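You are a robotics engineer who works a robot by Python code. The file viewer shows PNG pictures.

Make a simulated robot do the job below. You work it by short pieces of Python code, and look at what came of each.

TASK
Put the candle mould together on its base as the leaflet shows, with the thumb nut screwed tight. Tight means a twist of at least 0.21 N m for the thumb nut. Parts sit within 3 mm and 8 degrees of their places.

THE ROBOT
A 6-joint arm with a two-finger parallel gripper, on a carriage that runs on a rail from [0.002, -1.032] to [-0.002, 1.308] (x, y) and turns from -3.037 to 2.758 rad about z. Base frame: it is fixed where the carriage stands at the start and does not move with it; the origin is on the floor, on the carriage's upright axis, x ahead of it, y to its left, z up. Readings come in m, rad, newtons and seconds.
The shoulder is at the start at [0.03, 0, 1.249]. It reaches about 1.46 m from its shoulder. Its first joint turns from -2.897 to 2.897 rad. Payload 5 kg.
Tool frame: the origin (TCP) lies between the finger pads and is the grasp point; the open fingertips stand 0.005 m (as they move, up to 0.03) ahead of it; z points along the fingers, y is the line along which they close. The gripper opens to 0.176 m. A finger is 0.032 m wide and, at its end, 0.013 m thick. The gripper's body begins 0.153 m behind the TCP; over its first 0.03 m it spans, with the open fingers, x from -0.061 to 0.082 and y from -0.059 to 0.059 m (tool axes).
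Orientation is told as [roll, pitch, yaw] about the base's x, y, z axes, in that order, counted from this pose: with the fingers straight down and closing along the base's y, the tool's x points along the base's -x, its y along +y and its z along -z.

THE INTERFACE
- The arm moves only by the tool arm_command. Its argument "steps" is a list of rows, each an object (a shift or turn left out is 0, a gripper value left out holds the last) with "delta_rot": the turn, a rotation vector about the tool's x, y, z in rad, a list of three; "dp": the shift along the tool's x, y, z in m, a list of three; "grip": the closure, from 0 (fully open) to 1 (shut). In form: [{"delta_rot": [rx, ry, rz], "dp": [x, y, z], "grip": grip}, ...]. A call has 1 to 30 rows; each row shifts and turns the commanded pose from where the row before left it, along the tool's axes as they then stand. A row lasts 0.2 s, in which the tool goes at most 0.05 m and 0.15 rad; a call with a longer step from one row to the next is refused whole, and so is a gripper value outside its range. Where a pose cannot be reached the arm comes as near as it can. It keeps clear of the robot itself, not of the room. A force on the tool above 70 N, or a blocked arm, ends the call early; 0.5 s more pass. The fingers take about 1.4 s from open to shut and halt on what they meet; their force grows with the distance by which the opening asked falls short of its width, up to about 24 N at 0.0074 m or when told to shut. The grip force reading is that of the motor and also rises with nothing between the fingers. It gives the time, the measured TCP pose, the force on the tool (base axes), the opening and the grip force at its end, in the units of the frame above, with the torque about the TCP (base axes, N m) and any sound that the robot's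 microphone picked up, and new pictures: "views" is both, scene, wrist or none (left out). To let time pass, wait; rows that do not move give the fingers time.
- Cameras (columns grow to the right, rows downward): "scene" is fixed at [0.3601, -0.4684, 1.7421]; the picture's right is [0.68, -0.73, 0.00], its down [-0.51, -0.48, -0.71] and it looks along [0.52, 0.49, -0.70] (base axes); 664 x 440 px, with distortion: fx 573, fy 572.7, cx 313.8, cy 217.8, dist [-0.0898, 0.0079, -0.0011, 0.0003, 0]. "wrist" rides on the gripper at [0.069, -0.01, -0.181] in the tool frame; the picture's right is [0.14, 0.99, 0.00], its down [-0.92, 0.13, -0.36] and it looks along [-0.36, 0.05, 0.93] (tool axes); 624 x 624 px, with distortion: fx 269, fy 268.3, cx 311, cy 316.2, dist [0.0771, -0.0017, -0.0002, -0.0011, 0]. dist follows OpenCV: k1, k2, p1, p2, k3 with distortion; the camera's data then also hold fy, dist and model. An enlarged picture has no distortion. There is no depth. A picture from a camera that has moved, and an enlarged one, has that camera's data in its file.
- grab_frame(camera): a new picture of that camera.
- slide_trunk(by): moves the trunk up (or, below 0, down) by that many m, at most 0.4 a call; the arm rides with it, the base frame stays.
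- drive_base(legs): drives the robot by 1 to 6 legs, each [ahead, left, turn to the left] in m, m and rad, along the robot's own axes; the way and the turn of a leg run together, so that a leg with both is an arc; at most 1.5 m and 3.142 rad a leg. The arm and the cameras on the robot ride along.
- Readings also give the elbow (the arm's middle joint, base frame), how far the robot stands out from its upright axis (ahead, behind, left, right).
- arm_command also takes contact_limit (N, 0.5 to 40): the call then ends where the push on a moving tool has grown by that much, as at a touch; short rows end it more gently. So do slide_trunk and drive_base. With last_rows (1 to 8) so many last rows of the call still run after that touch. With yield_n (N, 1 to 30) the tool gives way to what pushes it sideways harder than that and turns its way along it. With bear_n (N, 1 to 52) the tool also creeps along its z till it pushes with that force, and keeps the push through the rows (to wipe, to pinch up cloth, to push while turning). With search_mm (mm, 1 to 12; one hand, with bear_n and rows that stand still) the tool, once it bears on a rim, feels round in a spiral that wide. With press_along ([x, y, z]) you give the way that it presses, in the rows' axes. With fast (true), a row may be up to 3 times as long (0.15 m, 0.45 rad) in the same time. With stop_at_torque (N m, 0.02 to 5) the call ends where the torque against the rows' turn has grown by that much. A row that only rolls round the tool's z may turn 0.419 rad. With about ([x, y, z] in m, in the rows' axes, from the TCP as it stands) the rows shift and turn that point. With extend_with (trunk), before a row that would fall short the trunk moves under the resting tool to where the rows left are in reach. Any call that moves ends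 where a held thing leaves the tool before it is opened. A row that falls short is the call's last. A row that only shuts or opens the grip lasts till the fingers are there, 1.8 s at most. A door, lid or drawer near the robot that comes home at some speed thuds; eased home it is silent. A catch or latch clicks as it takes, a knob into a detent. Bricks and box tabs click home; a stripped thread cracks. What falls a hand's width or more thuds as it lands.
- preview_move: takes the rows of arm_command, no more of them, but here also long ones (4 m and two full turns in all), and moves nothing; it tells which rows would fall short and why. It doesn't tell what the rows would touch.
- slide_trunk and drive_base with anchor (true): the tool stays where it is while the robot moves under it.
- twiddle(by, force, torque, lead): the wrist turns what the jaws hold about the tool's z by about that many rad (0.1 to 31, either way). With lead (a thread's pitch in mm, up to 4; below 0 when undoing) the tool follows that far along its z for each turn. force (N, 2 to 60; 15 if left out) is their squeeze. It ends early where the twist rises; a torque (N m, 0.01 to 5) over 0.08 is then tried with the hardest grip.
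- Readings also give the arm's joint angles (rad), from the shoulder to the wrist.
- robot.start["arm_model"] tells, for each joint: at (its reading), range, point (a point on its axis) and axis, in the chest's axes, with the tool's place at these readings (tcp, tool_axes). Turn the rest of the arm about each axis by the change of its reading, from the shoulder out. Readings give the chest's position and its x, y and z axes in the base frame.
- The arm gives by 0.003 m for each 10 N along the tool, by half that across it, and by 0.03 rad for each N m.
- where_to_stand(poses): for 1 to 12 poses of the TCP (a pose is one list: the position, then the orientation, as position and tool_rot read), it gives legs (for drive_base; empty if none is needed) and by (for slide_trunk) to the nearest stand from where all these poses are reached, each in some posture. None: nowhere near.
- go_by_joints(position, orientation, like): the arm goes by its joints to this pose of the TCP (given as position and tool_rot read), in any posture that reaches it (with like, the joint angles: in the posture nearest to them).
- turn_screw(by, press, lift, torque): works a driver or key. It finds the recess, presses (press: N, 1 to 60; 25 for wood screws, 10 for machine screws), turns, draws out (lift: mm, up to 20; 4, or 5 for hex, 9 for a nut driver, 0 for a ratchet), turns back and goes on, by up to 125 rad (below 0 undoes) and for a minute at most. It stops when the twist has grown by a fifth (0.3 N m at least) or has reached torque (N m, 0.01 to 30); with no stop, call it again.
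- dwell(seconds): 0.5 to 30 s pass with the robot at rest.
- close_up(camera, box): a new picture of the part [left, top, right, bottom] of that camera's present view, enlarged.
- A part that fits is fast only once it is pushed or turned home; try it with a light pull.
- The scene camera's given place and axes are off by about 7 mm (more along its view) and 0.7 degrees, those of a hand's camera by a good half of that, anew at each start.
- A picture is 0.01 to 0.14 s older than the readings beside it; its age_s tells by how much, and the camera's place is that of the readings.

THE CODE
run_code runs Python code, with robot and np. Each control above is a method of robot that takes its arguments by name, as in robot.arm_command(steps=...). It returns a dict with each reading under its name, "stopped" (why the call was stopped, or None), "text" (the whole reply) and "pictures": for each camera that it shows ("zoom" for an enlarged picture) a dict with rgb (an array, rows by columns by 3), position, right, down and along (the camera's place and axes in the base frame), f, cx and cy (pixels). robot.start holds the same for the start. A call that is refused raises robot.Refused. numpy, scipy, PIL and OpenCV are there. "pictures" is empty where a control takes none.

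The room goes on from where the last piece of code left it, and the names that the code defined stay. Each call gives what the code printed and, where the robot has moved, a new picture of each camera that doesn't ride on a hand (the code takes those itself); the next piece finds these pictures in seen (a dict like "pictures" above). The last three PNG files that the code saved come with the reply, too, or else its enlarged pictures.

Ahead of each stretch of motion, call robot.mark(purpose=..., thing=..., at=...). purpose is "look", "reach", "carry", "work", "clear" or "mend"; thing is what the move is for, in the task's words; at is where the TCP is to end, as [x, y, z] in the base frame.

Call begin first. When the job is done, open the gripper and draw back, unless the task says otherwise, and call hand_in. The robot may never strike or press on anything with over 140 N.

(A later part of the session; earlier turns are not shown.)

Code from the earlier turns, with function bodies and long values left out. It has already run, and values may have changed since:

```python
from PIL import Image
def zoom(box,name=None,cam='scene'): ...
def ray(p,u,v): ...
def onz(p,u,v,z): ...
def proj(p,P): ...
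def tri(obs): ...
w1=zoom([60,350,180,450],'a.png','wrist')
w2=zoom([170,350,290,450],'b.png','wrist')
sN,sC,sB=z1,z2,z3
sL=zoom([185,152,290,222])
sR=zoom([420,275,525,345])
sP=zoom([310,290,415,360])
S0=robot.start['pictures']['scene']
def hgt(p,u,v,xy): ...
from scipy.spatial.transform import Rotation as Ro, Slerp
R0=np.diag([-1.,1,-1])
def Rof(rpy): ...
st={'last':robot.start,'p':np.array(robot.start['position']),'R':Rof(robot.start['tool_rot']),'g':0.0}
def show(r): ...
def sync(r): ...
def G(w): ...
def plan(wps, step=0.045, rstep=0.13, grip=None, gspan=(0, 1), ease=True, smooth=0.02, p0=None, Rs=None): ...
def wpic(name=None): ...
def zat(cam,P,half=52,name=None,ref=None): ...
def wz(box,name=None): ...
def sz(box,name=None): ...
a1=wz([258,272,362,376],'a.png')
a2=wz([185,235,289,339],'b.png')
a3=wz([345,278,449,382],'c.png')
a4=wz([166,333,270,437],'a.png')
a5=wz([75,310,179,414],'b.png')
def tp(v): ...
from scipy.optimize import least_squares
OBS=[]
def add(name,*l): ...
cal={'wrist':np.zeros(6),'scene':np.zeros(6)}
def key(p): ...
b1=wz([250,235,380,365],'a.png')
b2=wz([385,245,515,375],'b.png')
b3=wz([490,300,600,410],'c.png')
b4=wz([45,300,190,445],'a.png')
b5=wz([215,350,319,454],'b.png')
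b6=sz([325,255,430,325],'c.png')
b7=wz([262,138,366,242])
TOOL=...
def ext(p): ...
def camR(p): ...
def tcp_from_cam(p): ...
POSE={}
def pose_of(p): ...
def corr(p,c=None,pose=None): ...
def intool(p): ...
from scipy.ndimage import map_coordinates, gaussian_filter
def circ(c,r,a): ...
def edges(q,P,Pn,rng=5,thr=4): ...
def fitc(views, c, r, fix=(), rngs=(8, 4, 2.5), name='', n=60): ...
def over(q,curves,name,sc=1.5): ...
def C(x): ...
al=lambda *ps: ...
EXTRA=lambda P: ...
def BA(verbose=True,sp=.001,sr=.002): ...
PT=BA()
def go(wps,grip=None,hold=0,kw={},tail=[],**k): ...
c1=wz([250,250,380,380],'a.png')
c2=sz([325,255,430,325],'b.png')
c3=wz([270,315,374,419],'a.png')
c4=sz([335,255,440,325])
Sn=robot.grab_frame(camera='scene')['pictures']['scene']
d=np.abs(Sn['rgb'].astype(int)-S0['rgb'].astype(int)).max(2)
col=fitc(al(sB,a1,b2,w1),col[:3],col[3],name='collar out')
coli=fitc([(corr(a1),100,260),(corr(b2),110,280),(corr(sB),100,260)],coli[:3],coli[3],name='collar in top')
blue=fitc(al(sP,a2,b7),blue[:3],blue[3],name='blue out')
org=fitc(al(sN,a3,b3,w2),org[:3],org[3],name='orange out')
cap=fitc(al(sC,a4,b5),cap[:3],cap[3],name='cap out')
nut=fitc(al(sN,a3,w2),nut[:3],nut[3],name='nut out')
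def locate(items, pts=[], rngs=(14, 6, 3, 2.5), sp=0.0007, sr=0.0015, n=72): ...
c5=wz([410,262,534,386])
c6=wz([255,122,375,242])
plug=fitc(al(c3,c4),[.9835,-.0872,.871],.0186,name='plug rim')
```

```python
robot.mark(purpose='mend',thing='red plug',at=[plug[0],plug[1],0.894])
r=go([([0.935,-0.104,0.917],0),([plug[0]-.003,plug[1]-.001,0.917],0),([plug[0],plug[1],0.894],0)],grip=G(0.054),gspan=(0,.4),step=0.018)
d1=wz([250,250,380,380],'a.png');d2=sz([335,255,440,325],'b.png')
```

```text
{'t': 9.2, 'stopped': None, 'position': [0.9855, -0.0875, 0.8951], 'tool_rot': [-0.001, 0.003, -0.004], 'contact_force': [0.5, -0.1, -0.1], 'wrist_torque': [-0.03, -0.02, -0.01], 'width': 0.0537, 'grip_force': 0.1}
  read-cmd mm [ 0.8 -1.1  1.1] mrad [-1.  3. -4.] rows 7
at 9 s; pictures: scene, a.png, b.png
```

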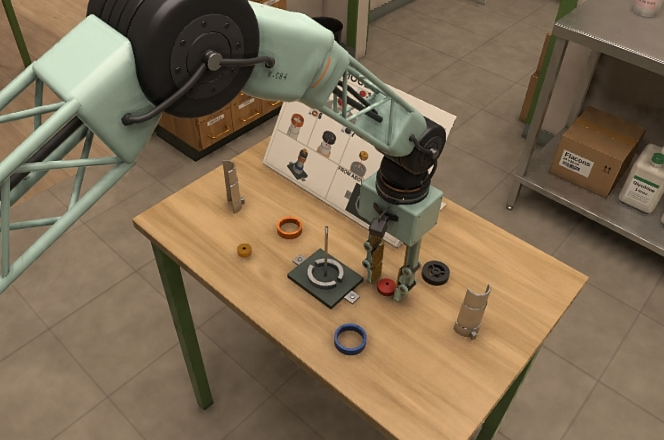

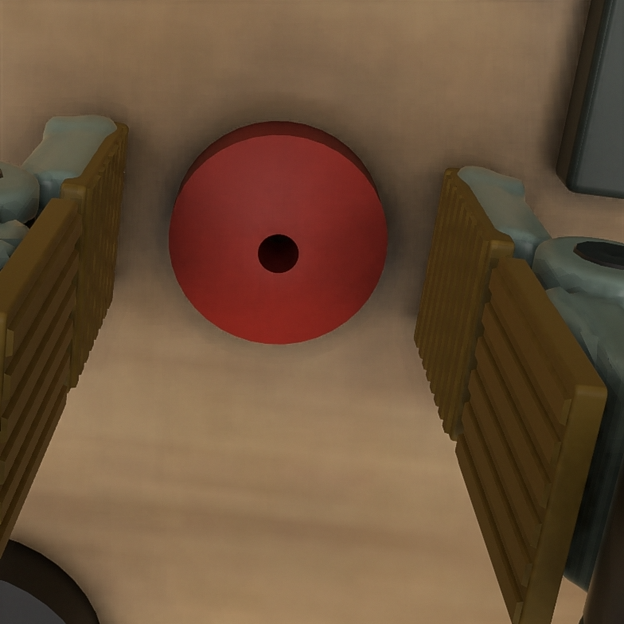

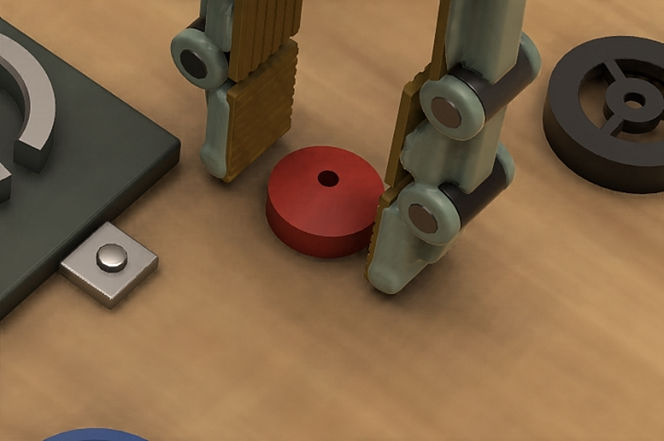

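```python
robot.mark(purpose='reach',thing='red plug',at=[plug[0],plug[1],0.894])
r=go([],tail=[{'grip':G(0.032)}])
d3=wz([255,250,359,354],'a.png');d4=sz([335,255,440,325],'b.png')
def held(p,c,D,name,arcs=((0,354),),fix=(3,)):
    return fitc([(intool(p),a,b) for a,b in arcs],c,D/2,fix=fix,name=name,rngs=(14,6,3,2.5))
hp=held(d3,[0,0,.024],.0371,'plug in tool');hh=held(d3,[hp[0],hp[1],hp[2]-.006],.0067,'hole in tool',fix=(2,))
```

```text
{'t': 10.4, 'stopped': None, 'position': [0.9854, -0.0876, 0.8951], 'tool_rot': [0.001, 0.003, -0.004], 'contact_force': [0.5, 0.0, 0.9], 'wrist_torque': [-0.01, -0.02, 0.0], 'width': 0.0366, 'grip_force': 13.6}
  read-cmd mm [ 0.7 -1.2  1.1] mrad [ 1.  3. -4.] rows 1
plug in tool c [ 0.0005 -0.0001  0.0249] D 0.0371 n 58 med 0.12 inl 0.93
hole in tool c [ 0.0005 -0.      0.0189] D 0.0067 n 60 med 0.05 inl 1.00
at 10 s; pictures: scene, a.png, b.png
```

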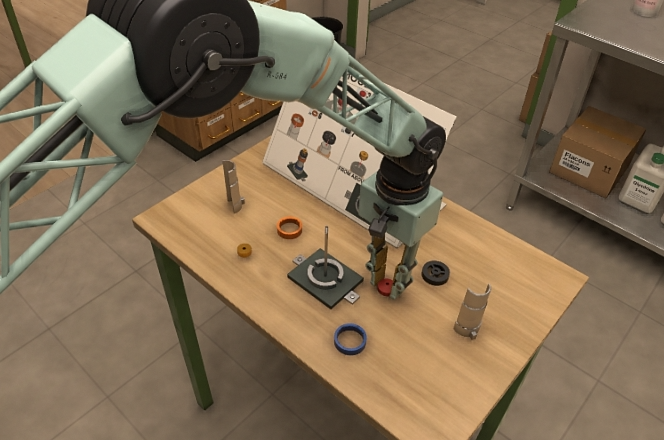

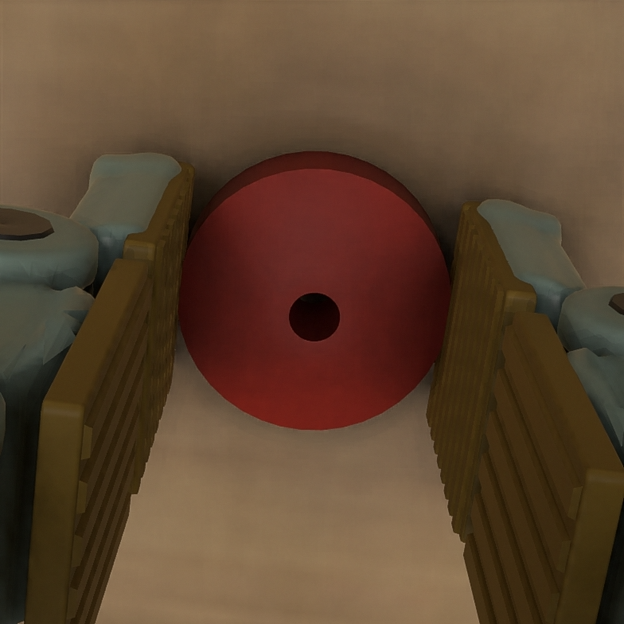

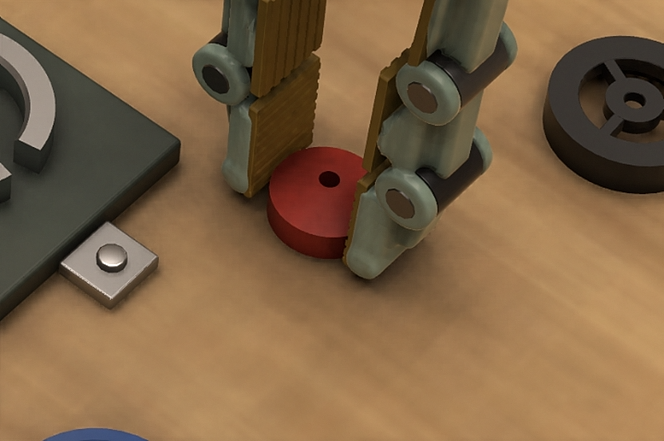

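```python
ROD=np.array([0.9206,0.0206]);TIPZ=1.0099
robot.mark(purpose='carry',thing='red plug',at=[0.9211,0.0206,0.913])
r=go([([0.98,-0.08,0.96],0),([0.955,-0.05,1.06],0),([0.9211,0.0206,1.062],0),([0.9211,0.0206,1.053],0)],step=0.035)
e1=wz([255,235,359,339],'a.png');e2=sz([275,185,380,255],'b.png');e3=wz([255,165,365,275],'c.png');We=wpic()
```

```text
{'t': 12.7, 'stopped': None, 'position': [0.9203, 0.0199, 1.0544], 'tool_rot': [-0.001, 0.005, -0.004], 'contact_force': [0.5, -0.3, -0.1], 'wrist_torque': [0.02, 0.02, 0.0], 'width': 0.0366, 'grip_force': 14.1}
  read-cmd mm [-0.8 -0.7  1.4] mrad [-1.  5. -4.] rows 9
at 13 s; pictures: scene, a.png, b.png, c.png
```

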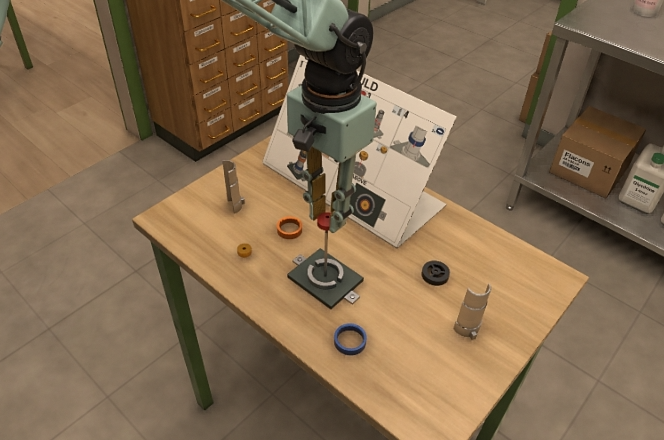

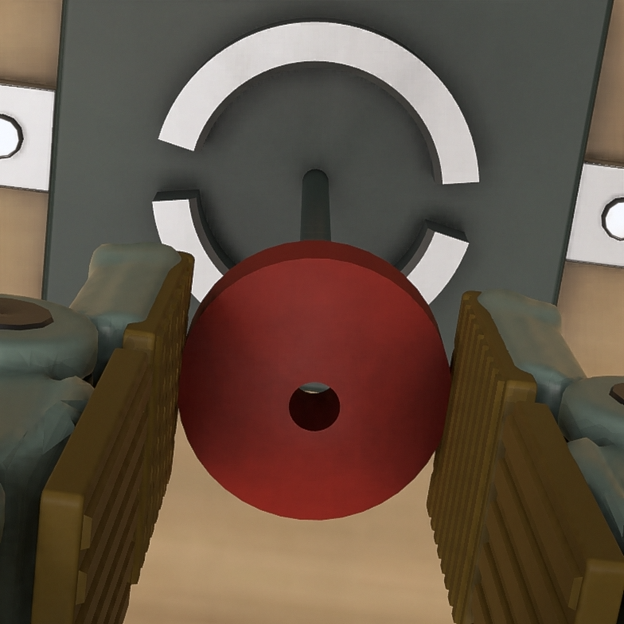

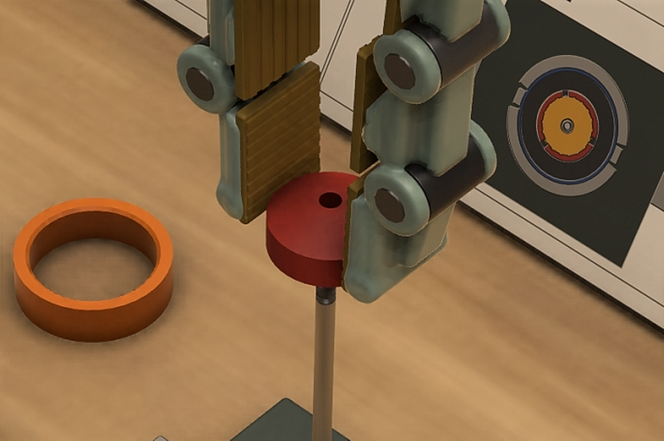

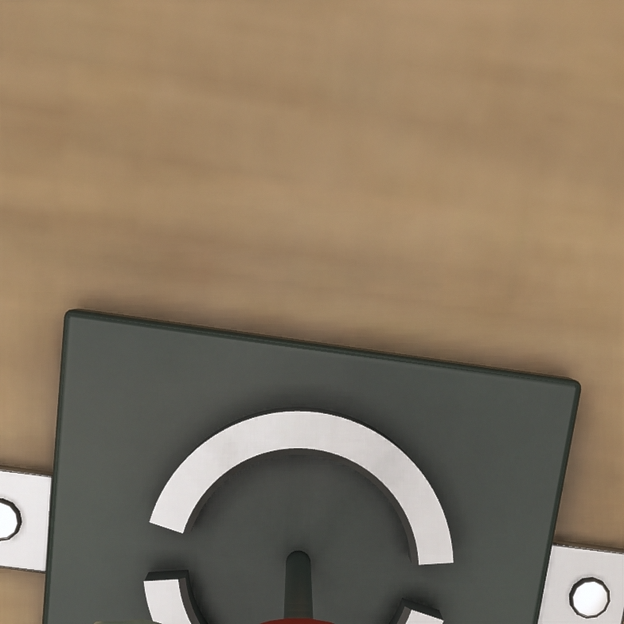

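```python
def wa(P,half=52,name=None):
    ref=wpic();ref.update(tcp=st['p'].copy(),R=st['R'].copy(),cam='wrist')
    u,v=proj(corr(ref),P)[0];u=np.clip(u,half,624-half);v=np.clip(v,half,624-half)
    return wz([int(round(u-half)),int(round(v-half)),int(round(u+half)),int(round(v+half))],name)
e4=wa(blue[:3]);e5=wa(nut[:3]);e6=wa(org[:3]);e7=wa(cap[:3])
t,R=locate([(e1,col,95,265),(e1,coli,95,265),(e4,blue,0,355),(e5,nut,0,355),(e6,org,0,355)],pts=[(e1,PT['c2'],469,241),(e1,PT['c4'],152.5,201)])
hp=held(e1,hp[:3],.0371,'plug in tool')
print('plug bottom world',t+R@np.array([hp[0],hp[1],hp[2]+.012]),'hole',t+R@np.array([hp[0],hp[1],hp[2]-.006]))
hh=fitc(al(e1,e2),t+R@np.array([hp[0],hp[1],hp[2]-.006]),.00335,name='hole stereo')
over(corr(e1),[C(col),C([*ROD,TIPZ,.002]),C([*ROD,TIPZ-.002,.003])],'a.png')
```

```text
true [0.9214 0.0204 1.0537] [ 0.0001  0.0036 -0.004 ] -prior [ 0.4  0.3 -0.8  0.5 -0.3 -0.7] -cmd [ 0.3 -0.2  0.7] [ 0.1  3.6 -4. ] n 352 med 0.10
plug in tool c [ 0.0005 -0.0001  0.025 ] D 0.0371 n 56 med 0.14 inl 0.89
plug bottom world [0.9208 0.0204 1.0168] hole [0.9209 0.0203 1.0348]
hole stereo c [0.9209 0.0204 1.0346] D 0.0067 n 119 med 0.11 inl 1.00
at 13 s; pictures: a.png
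```

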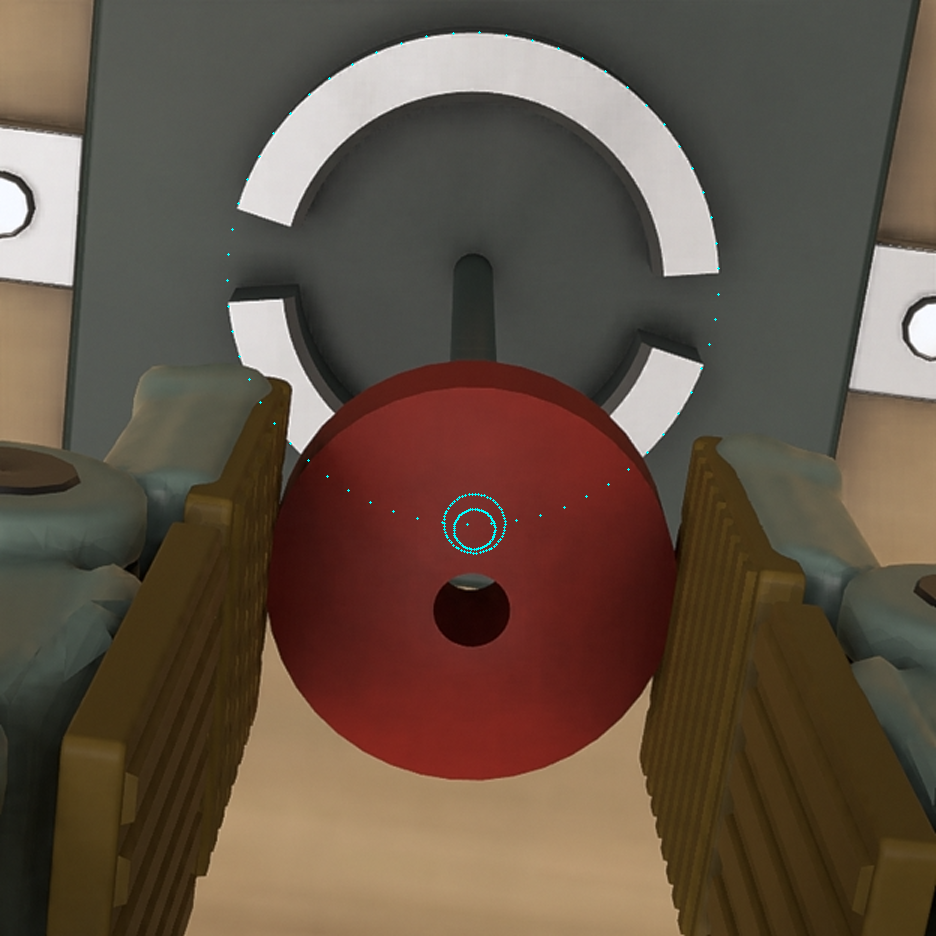

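```python
r=go([([0.9209,0.0208,1.02],0),([0.9209,0.0208,0.9135],0)],step=0.012,kw=dict(contact_limit=9))
g1=wz([245,240,375,370],'a.png');g2=sz([275,235,380,305],'b.png')
```

```text
{'t': 18.6, 'stopped': None, 'position': [0.921, 0.0213, 0.9135], 'tool_rot': [-0.002, 0.006, -0.004], 'contact_force': [-3.3, -3.2, -1.9], 'wrist_torque': [-0.11, 0.02, 0.02], 'width': 0.0366, 'grip_force': 13.7}
  read-cmd mm [0.1 0.5 0. ] mrad [-2.  6. -4.] rows 13
at 19 s; pictures: scene, a.png, b.png
```

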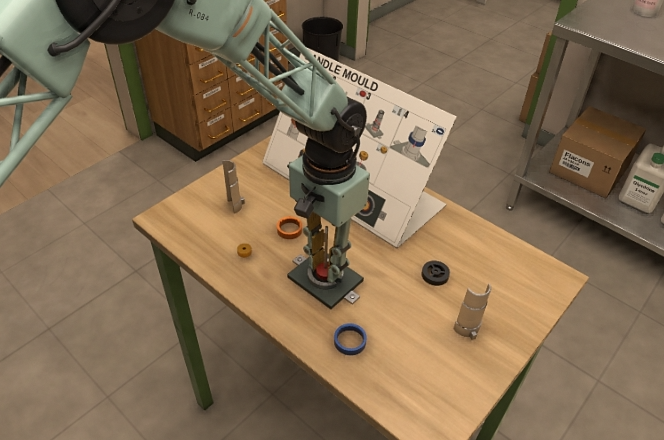

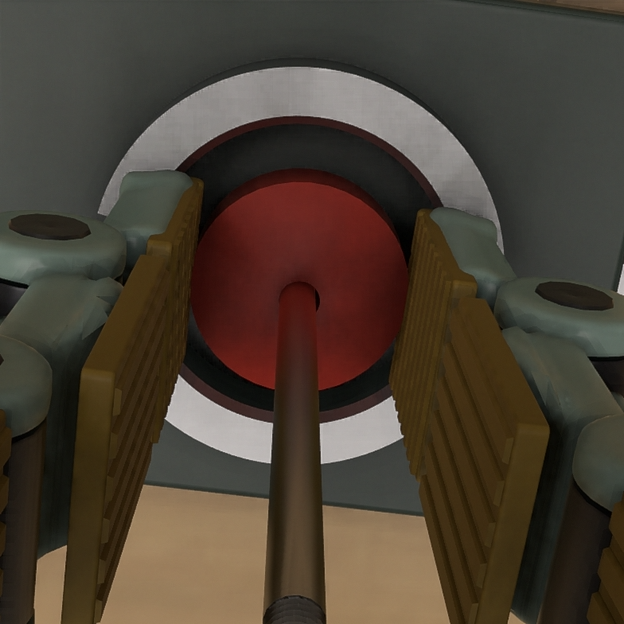

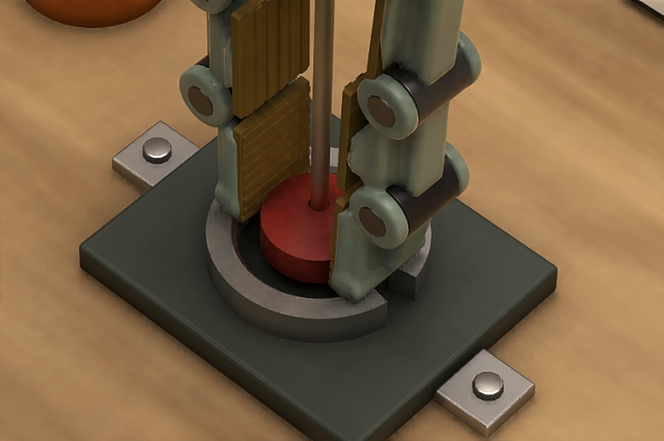

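```python
robot.mark(purpose='clear',thing='red plug',at=[0.921,0.021,1.06])
r=go([],tail=[{'grip':G(0.056)}])
g3=wz([245,240,375,370]);g4=sz([275,235,380,305],'a.png')
print(r['text'][-200:])
ph=fitc(al(g4),[*ROD,.8815],.01855,fix=(0,1,3),name='plug rim z')
ri=fitc([(corr(sR),160,320),(corr(a5),160,320),(corr(b4),160,300)],[1.019,-.253,.9778],.019,name='R top inner',rngs=(4,2.5,2))
over(corr(sR),[C(ri)],'b.png');over(corr(b4),[C(ri)],'c.png')
```

```text
{'t': 19.6, 'stopped': None, 'position': [0.9209, 0.0212, 0.9136], 'tool_rot': [-0.004, 0.005, -0.006], 'contact_force': [0.4, -0.3, -0.5], 'wrist_torque': [0.0, -0.03, 0.01], 'width': 0.0562, 'grip_force': 0.0}
  read-cmd mm [0.  0.4 0.1] mrad [-4.  5. -6.] rows 1
]
robot x, y, heading: [0.0035, 0.0011, 0.001]
stands out: [0.983, 0.247, 1.538, 1.262]
chest position: [0.0004, -0.0009, 1.2487]
chest axes: [[1.0, 0.0001, 0.0], [-0.0001, 1.0, 0.0], [0.0, 0.0, 1.0]]
plug rim z c [0.9206 0.0206 0.882 ] D 0.0371 n 50 med 0.61 inl 0.74
R top inner c [ 1.0197 -0.2534  0.9764] D 0.0383 n 175 med 0.23 inl 0.90
at 20 s; pictures: scene, a.png, b.png, c.png
```

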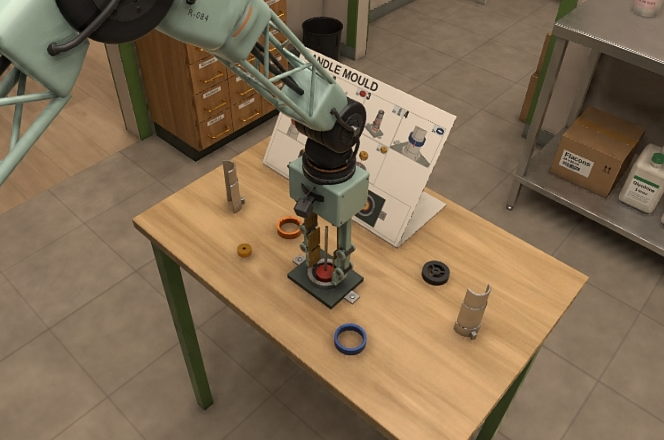

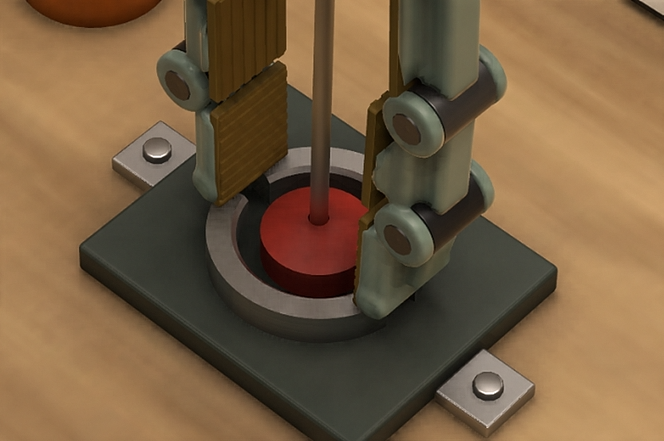

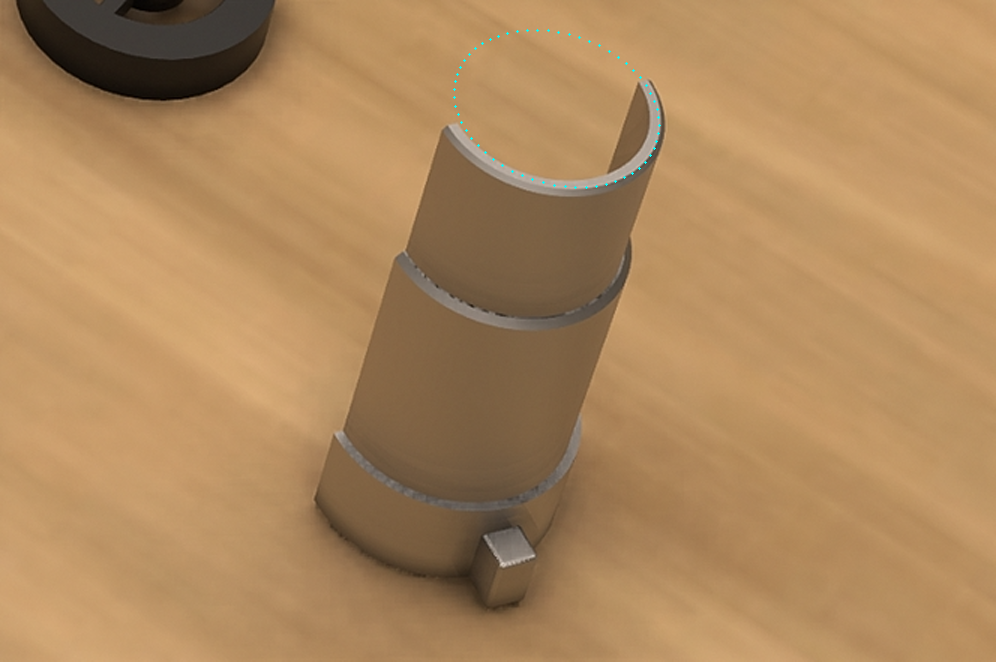

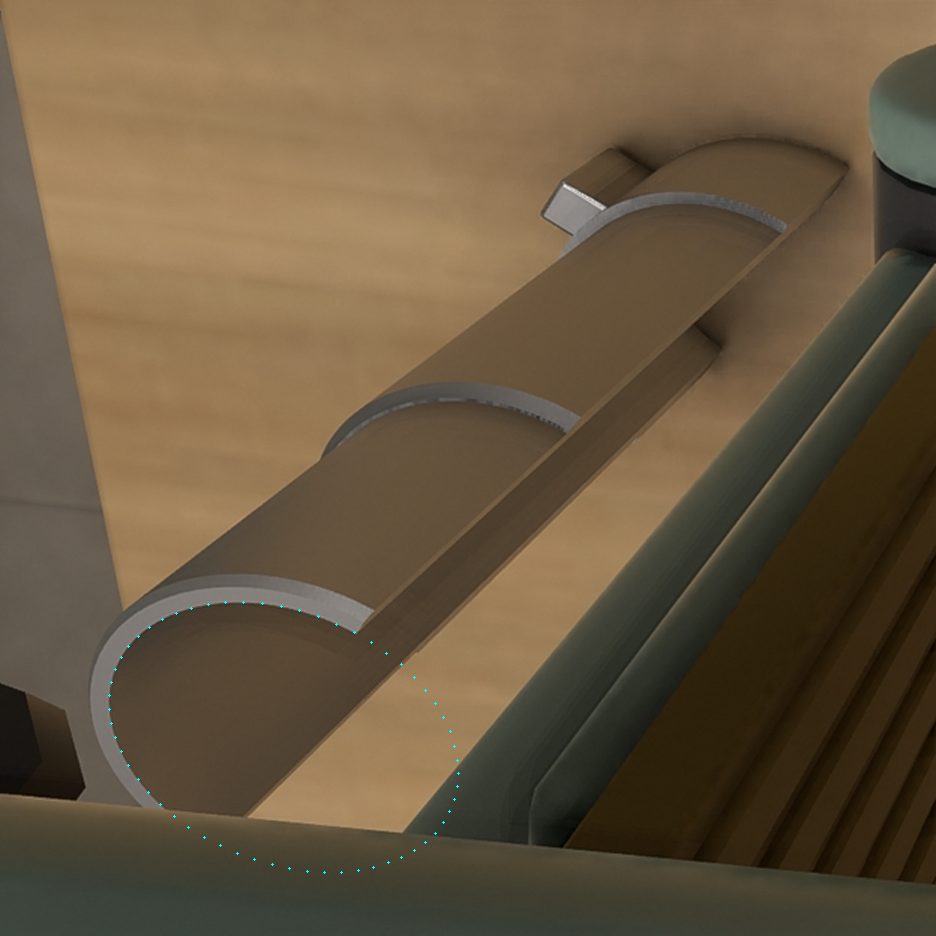

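```python
sL2=sz([185,152,290,222])
def crop(p,box,name,sc=4):
    l,t,r_,b=box;Image.fromarray(p['rgb'][t:b,l:r_]).resize(((r_-l)*sc,(b-t)*sc),Image.BICUBIC).save(name)
crop(sL2,(200,30,400,250),'a.png');crop(sR,(250,30,470,240),'b.png');crop(sR,(195,250,415,420),'c.png')
print(np.abs(sL2['rgb'].astype(int)-sL['rgb']).mean())
```

```text
4.815332759609868
at 20 s; pictures: a.png, b.png, c.png
```

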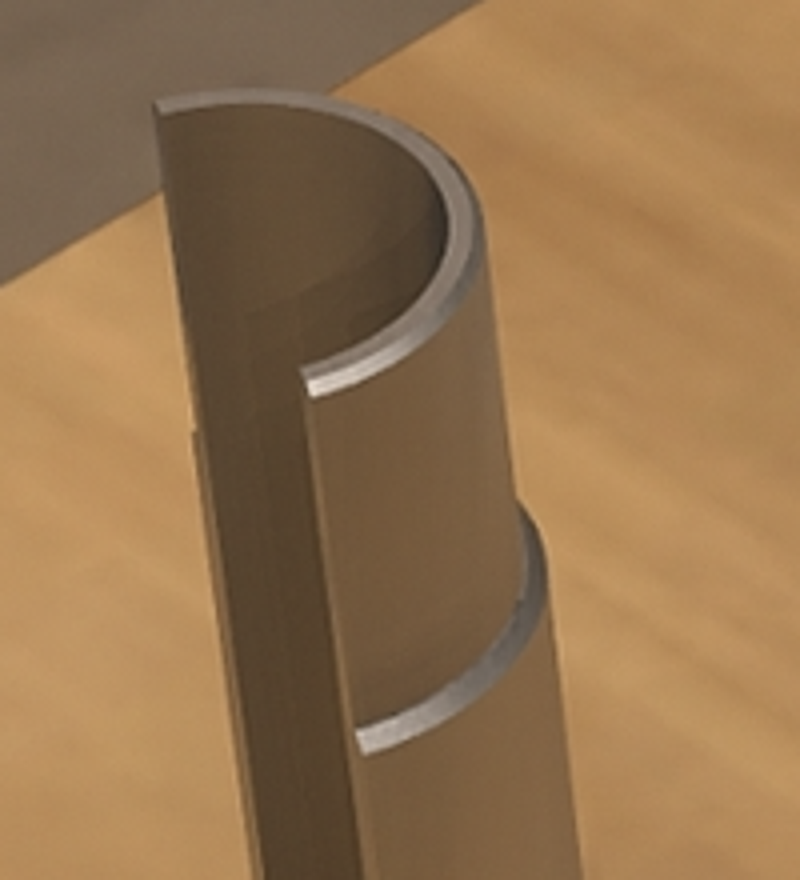

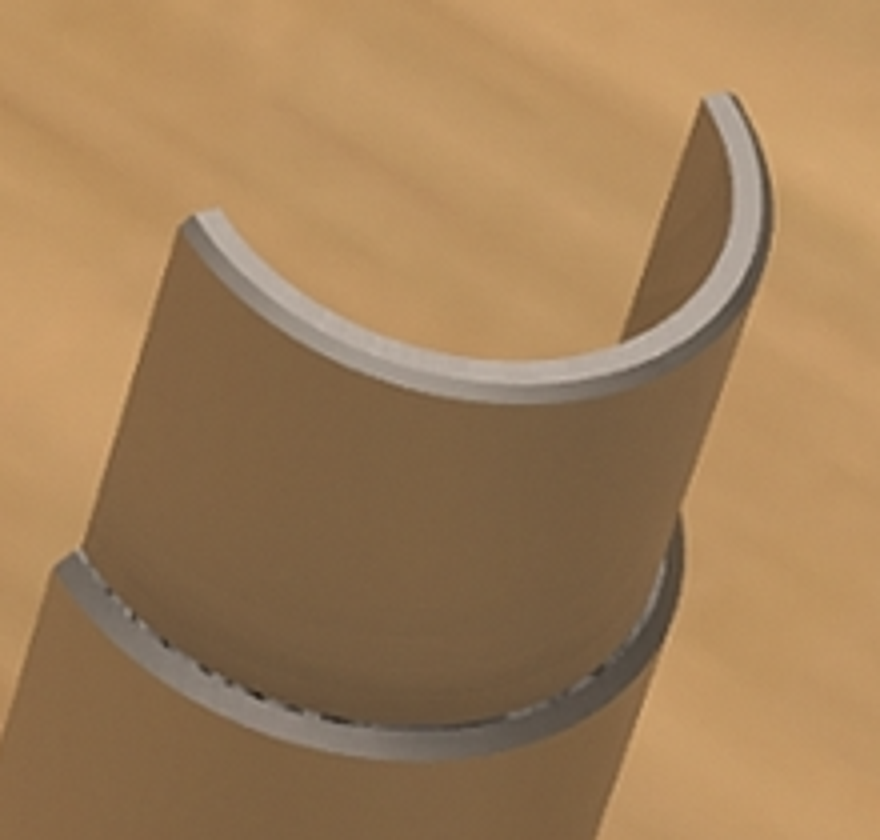

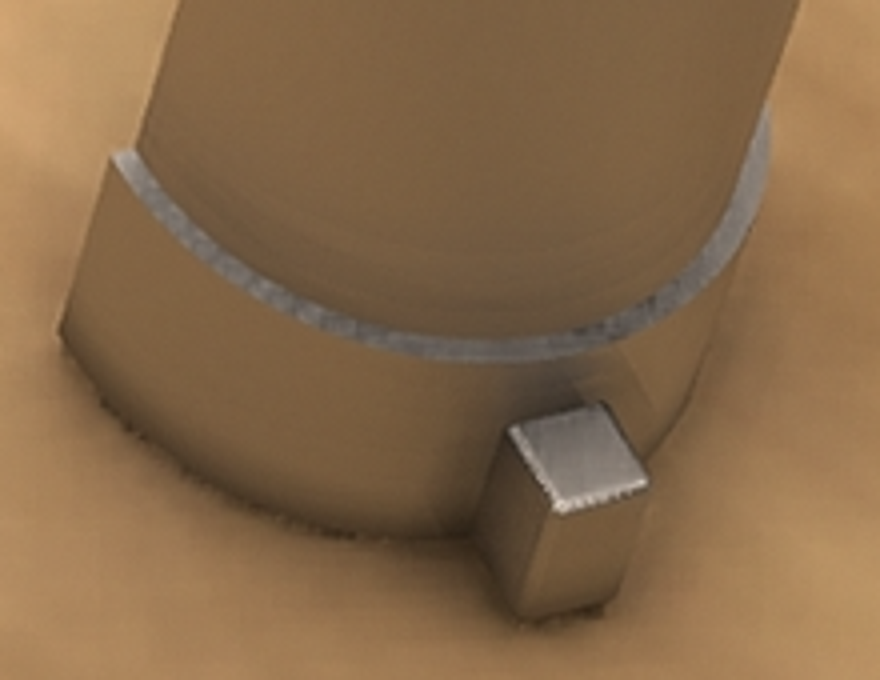

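```python
def cp(box,x,y,sc=4): return box[0]+(x+.5)/sc-.5,box[1]+(y+.5)/sc-.5
bL=(200,30);bR=(250,30);bR2=(195,250)
ZT=0.9778
def shell_from(a,b,side):
    c=(a+b)/2;d=b-a;n=np.array([-d[1],d[0]]);n/=np.linalg.norm(n)
    if n@side<0:n=-n
    print('c',c,'D',np.linalg.norm(d),'lug dir deg',np.degrees(np.arctan2(n[1],n[0])));return c,np.arctan2(n[1],n[0])
q=corr(sL2);cL,aL=shell_from(onz(q,*cp(bL,163,114),ZT),onz(q,*cp(bL,301,370),ZT),[1,0])
q=corr(sR);cR,aR=shell_from(onz(q,*cp(bR,219,207),ZT),onz(q,*cp(bR,703,98),ZT),[0,-1])
def edgept(q,uv,c,ang):
    # point in the parting plane -> (radius,z)
    o,d=ray(q,*uv);n=np.array([np.cos(ang),np.sin(ang),0]);X=o+d*((c-o)@n)/(d@n);return np.linalg.norm((X-c)[:2]),X[2]-0.858
for nm,uv in [('top chamfer',cp(bR,181,229)),('mid in',cp(bR,82,550)),('mid out',cp(bR,54,570)),('foot in',cp(bR2,135,150)),('foot out',cp(bR2,111,153)),('foot bot',cp(bR2,58,334))]: print(nm,edgept(q,uv,cR,aR))
print(tri([(corr(sR),*cp(bR2,557,513)),(corr(b4),375,121)]),tri([(corr(sR),*cp(bR2,648,485)),(corr(b4),361,143)]))
```

```text
c [0.9315 0.3251 0.9778] D 0.03833791795819568 lug dir deg -22.585301930137852
c [ 1.0186 -0.252   0.9778] D 0.03800866616483251 lug dir deg -121.53165053379232
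top chamfer (np.float64(0.021625250125394322), np.float64(0.11817805922634994))
mid in (np.float64(0.021789248229803517), np.float64(0.08116403041824227))
mid out (np.float64(0.02367484607679608), np.float64(0.07943593138104688))
foot in (np.float64(0.023742186101884895), np.float64(0.022727162564446846))
foot out (np.float64(0.02579962280468968), np.float64(0.023096047549375665))
foot bot (np.float64(0.025706180861934536), np.float64(-0.00047194665969629845))
(array([ 0.9976, -0.2788,  0.8733]), [0.0002, 0.0002]) (array([ 1.004 , -0.2825,  0.8737]), [0.0, 0.0])
at 20 s; pictures: none, as the robot has not moved
```

```python
u=lambda a:np.array([np.cos(a),np.sin(a)])
gl=cL[:2]+0.008*u(aL)
robot.mark(purpose='reach',thing='left mould shell',at=[gl[0],gl[1],0.984])
r=go([([0.921,0.021,1.05],0),([0.923,0.06,1.075],-.05),([gl[0]-.002,gl[1]-.03,1.06],aL),([*gl,1.03],aL)],grip=G(0.07),gspan=(.3,.8),step=0.04)
h1=wz([245,205,375,335],'a.png');h2=sz([180,140,300,220],'b.png');Wh=wpic('w.png')
```

```text
{'t': 22.7, 'stopped': None, 'position': [0.9411, 0.3219, 1.0332], 'tool_rot': [-0.005, -0.001, -0.393], 'contact_force': [0.7, 0.6, 1.1], 'wrist_torque': [-0.01, -0.06, -0.02], 'width': 0.0702, 'grip_force': 0.1}
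  read-cmd mm [ 2.2 -0.1  3.2] mrad [-5.   1.   1.2] rows 13
at 23 s; pictures: scene, a.png, b.png, w.png
```

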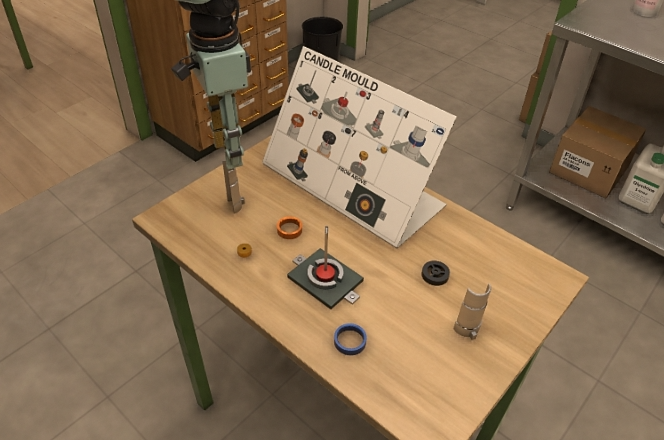

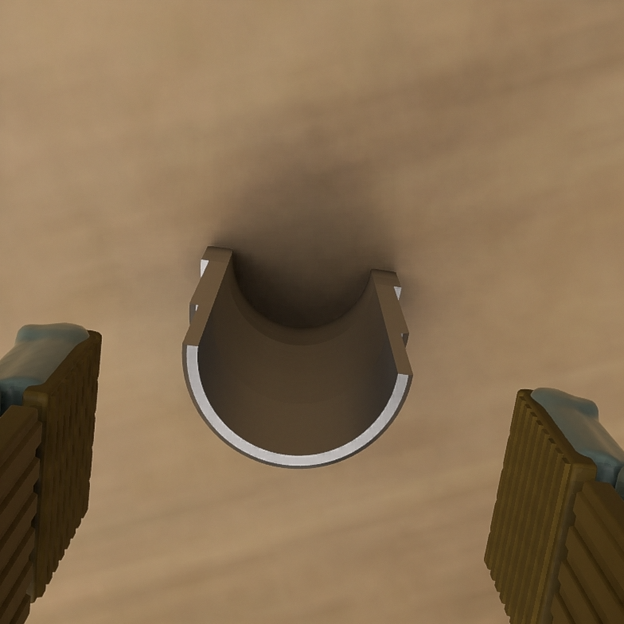

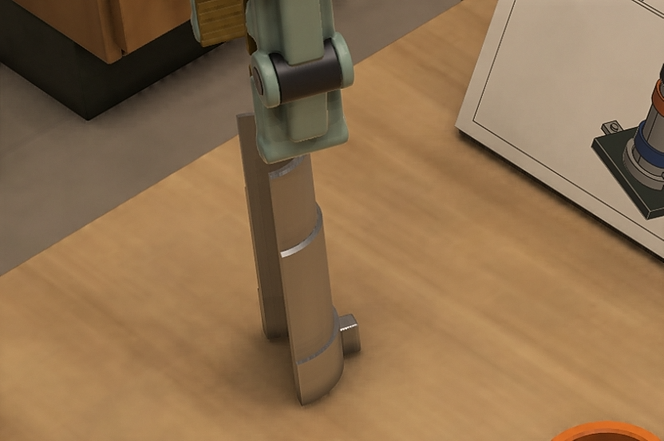

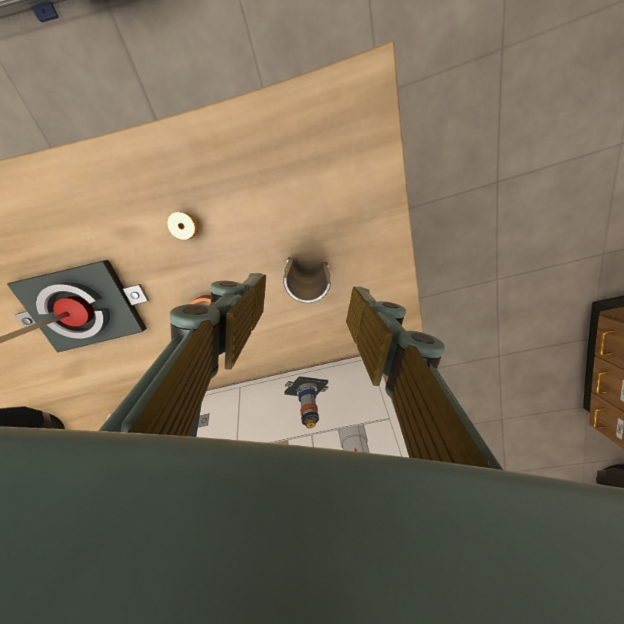

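```python
RI,RT,RM,RF,HH=0.0191,0.0217,0.0237,0.0257,0.120
def shell_curves():
    a=np.radians(np.arange(-90,91,6));cs=[circ([0,0,z],r,a) for r,z in[(RI,HH),(RT,HH-.0015),(RM,.0795),(RF,.023),(RF,0),(RI,0)]]
    zz=np.linspace(0,HH,30)
    cs+=[np.stack([0*zz,0*zz+s*RI,zz],1) for s in(1,-1)]
    cs+=[np.array([[x,y,z] for x in np.linspace(RF,.034,4) for y in(-.004,.004) for z in(0,.015)])]
    return cs
def fit_shell(pts,arcs,c0,Rs0,tilt=.003,name=''):
    # shell frame: origin at foot centre, x to the lug, z up. pts:(cam,P,u,v); arcs:(cam,r,z,d0,d1)
    x=np.zeros(6);T=lambda x,P:c0+x[:3]+np.atleast_2d(P)@(Rs0@Ro.from_rotvec(x[3:]).as_matrix()).T
    for rng in(None,3,2):
        E=[]
        if rng:
            for q,r_,z,d0,d1 in arcs:
                a=np.radians(np.linspace(d0,d1,40));X=circ([0,0,z],r_,a);e=edges(q,T(x,X),T(x,circ([0,0,z],r_,a+.01)),rng)
                if e:E.append((q,X[[k[0] for k in e]],np.array([k[1] for k in e]),np.array([k[2] for k in e])))
        def res(x):
            return np.concatenate([proj(q,T(x,P))[0]-[u_,v] for q,P,u_,v in pts]+[.6*((proj(q,T(x,X))-uv)*nn).sum(1) for q,X,uv,nn in E]+[x[3:5]/tilt])
        s=least_squares(res,x,x_scale=1e-3,loss='soft_l1');x=s.x
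    Rs=Rs0@Ro.from_rotvec(x[3:]).as_matrix();c=c0+x[:3]
    print(name,'foot',c,'top',c+Rs[:,2]*HH,'x',Rs[:,0],'rot mrad',np.round(x[3:]*1e3,1),'pt res',np.round(s.fun[:2*len(pts)],1),'edge med',np.median(abs(s.fun[2*len(pts):-2])) if E else None)
    return c,Rs
def draw_shell(q,c,Rs,name): over(q,[c+P@Rs.T for P in shell_curves()],name)
Rz=lambda a:Ro.from_euler('z',a).as_matrix()
h3=wa(col[:3]);h4=wa(nut[:3])
t,R=locate([(h3,col,-75,75),(h3,col,105,255),(h3,coli,105,255),(h4,nut,0,355)])
q=corr(h1);qs=corr(sL2)
cs,Rs=fit_shell([(q,[0,-RI,HH],197,346),(q,[0,RI,HH],398,374),(q,[0,-RI,0],233,249),(q,[0,RI,0],372,269),(q,[0,-RF,0],209,246),(q,[0,RF,0],395,272),
  (qs,[0,RI,HH],*cp(bL,163,114)),(qs,[0,-RI,HH],*cp(bL,301,370))],[(q,RI,HH,-85,85)],np.array([*cL[:2],.858]),Rz(aL))
print('heading',np.degrees(np.arctan2(Rs[1,0],Rs[0,0])))
draw_shell(q,cs,Rs,'a.png');draw_shell(qs,cs,Rs,'b.png')
```

```text
true [0.9412 0.3232 1.0336] [-0.0063 -0.0005 -0.3934] -prior [-0.2  1.   0.  -0.3  0.6 -0.2] -cmd [2.3 1.2 3.6] [-6.   1.9  0.8] n 288 med 0.11
 foot [0.9318 0.3253 0.8576] top [0.9314 0.3251 0.9776] x [ 0.9235 -0.3835  0.0032] rot mrad [ 2.2 -3.2  0.6] pt res [ 0.3 -1.1 -0.1 -1.6  0.4  0.1 -1.1 -0.5  0.5 -0.3 -0.5 -0.1 -0.5  0.6
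 -0.5  0.6] edge med 0.18564570496650423
heading -22.553805866756928
at 23 s; pictures: a.png, b.png
```

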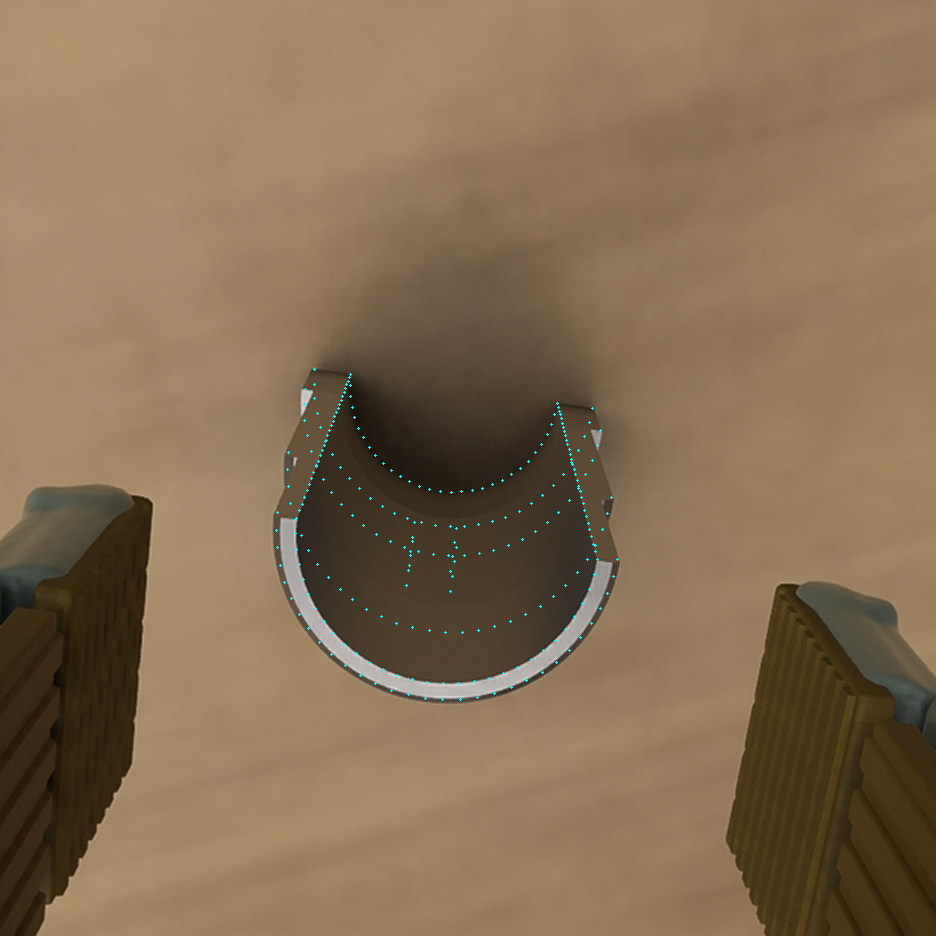

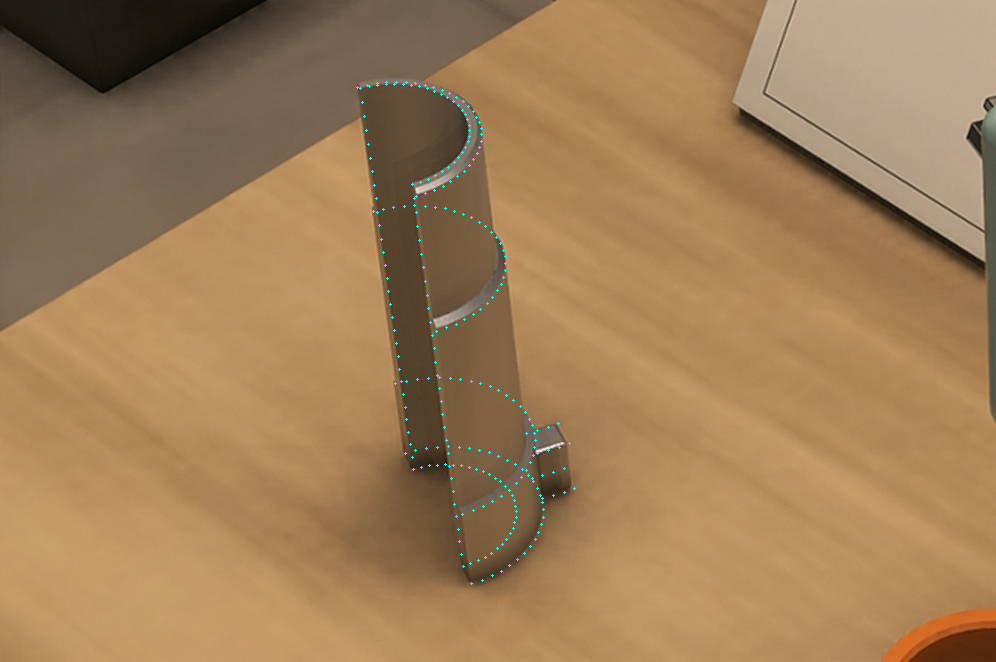

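```python
st['cp'],st['cR']=t,R
aL=np.arctan2(Rs[1,0],Rs[0,0]);gl=(cs+Rs[:,2]*.11)[:2]+0.007*u(aL)
r=go([([*gl,0.984],aL)],grip=G(0.056),step=0.02)
i1=wz([245,230,375,360],'a.png');i2=sz([180,140,300,220],'b.png')
```

```text
{'t': 23.8, 'stopped': None, 'position': [0.9371, 0.3216, 0.9832], 'tool_rot': [0.004, 0.003, -0.394], 'contact_force': [-0.2, -0.5, -0.9], 'wrist_torque': [0.01, 0.03, 0.01], 'width': 0.0557, 'grip_force': 0.0}
  read-cmd mm [-0.8 -0.9 -0.8] mrad [ 4.8  1.2 -0.4] rows 4
at 24 s; pictures: scene, a.png, b.png
```

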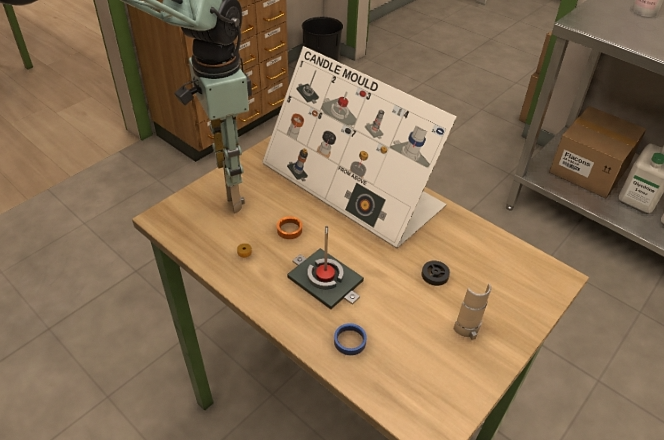

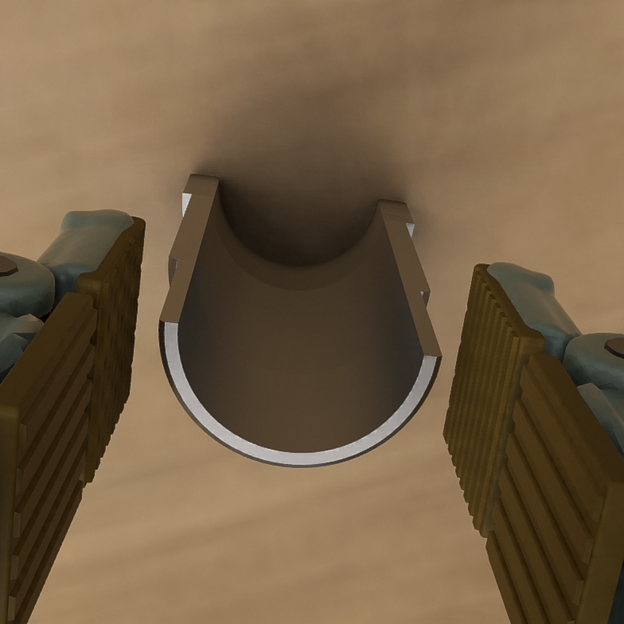

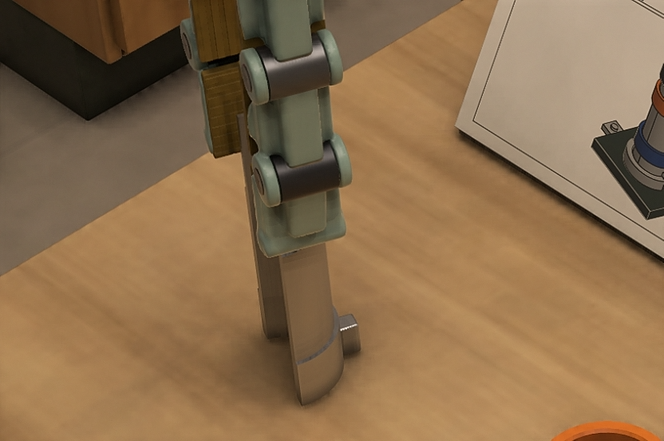

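```python
r=go([],tail=[{'grip':G(0.038)}])
i3=wz([245,230,375,360],'a.png')
```

```text
{'t': 25.0, 'stopped': None, 'position': [0.937, 0.3216, 0.9834], 'tool_rot': [0.004, 0.003, -0.394], 'contact_force': [0.0, -0.2, 0.2], 'wrist_torque': [-0.01, 0.03, 0.0], 'width': 0.0442, 'grip_force': 13.4}
  read-cmd mm [-0.9 -0.9 -0.6] mrad [ 4.8  1.2 -0.4] rows 1
at 25 s; pictures: scene, a.png
```

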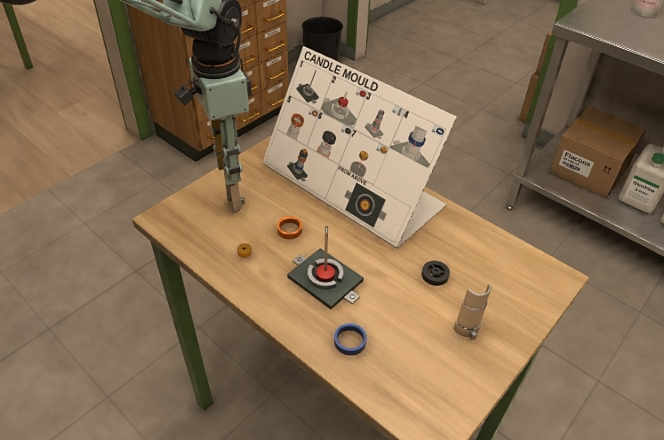

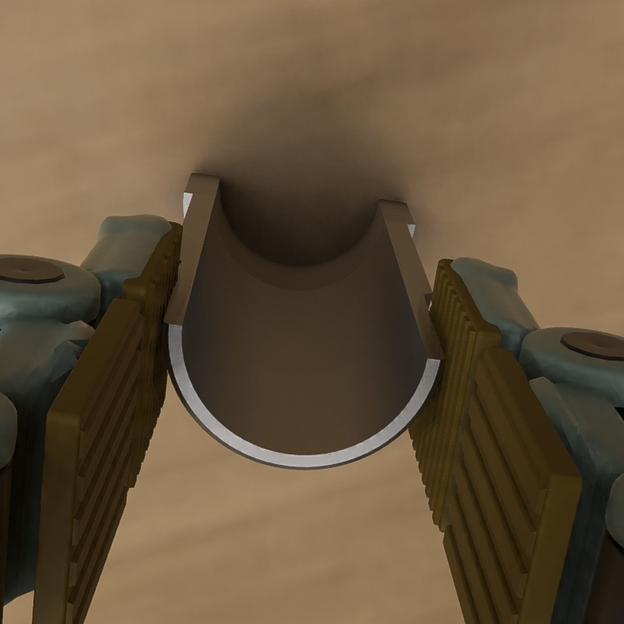

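```python
q=intool(i3);Rt0=np.diag([-1.,1,-1])
ct,Rt=fit_shell([(q,[0,-RI,HH],182,324.5),(q,[0,RI,HH],427.5,359),(q,[0,-RI,0],220,177),(q,[0,RI,0],379,199.5),(q,[0,-RF,0],191,173),(q,[0,RF,0],407,203)],[(q,RI,HH,-85,85)],np.array([.007,0,.126]),Rt0,tilt=.02)
def tool_for(c,Rs,ct,Rt):
    R=Rs@Rt.T;return c-R@ct,Ro.from_matrix(R@R0).as_euler('xyz')
PLATE=0.8698
p1,o1=tool_for(np.array([*ROD,0.891]),Rz(np.pi/2),ct,Rt);print(p1,o1)
robot.mark(purpose='carry',thing='left mould shell',at=[p1[0],p1[1],p1[2]-.021])
r=go([([0.937,0.315,1.025],aL),([0.922,0.11,1.03],o1),(p1+[0,.02,.004],o1),(p1+[0,.0005,0],o1)],step=0.03,rstep=.14)
j1=wz([245,215,375,345],'a.png');j2=sz([270,215,390,305],'b.png');Wj=wpic('w.png')
```

```text
foot [ 0.006  -0.0007  0.1262] top [0.0061 0.0002 0.0062] x [-1.     -0.0064 -0.0007] rot mrad [-7.5 -0.7 -6.4] pt res [-0.  -0.5 -0.3 -2.   0.9 -0.1 -0.9 -0.2  2.5 -0.  -2.   0.1] edge med 0.08276776204408638
[0.9208 0.0267 1.0172] [0.0075 0.0007 1.5772]
{'t': 29.5, 'stopped': None, 'position': [0.92, 0.0263, 1.0132], 'tool_rot': [0.005, -0.009, 1.569], 'contact_force': [-0.8, -0.5, -1.5], 'wrist_torque': [-0.02, 0.02, 0.01], 'width': 0.0442, 'grip_force': 14.2}
  read-cmd mm [-0.8 -0.9 -4. ] mrad [ 9.7 -2.5 -8.2] rows 20
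at 29 s; pictures: scene, a.png, b.png, w.png
```

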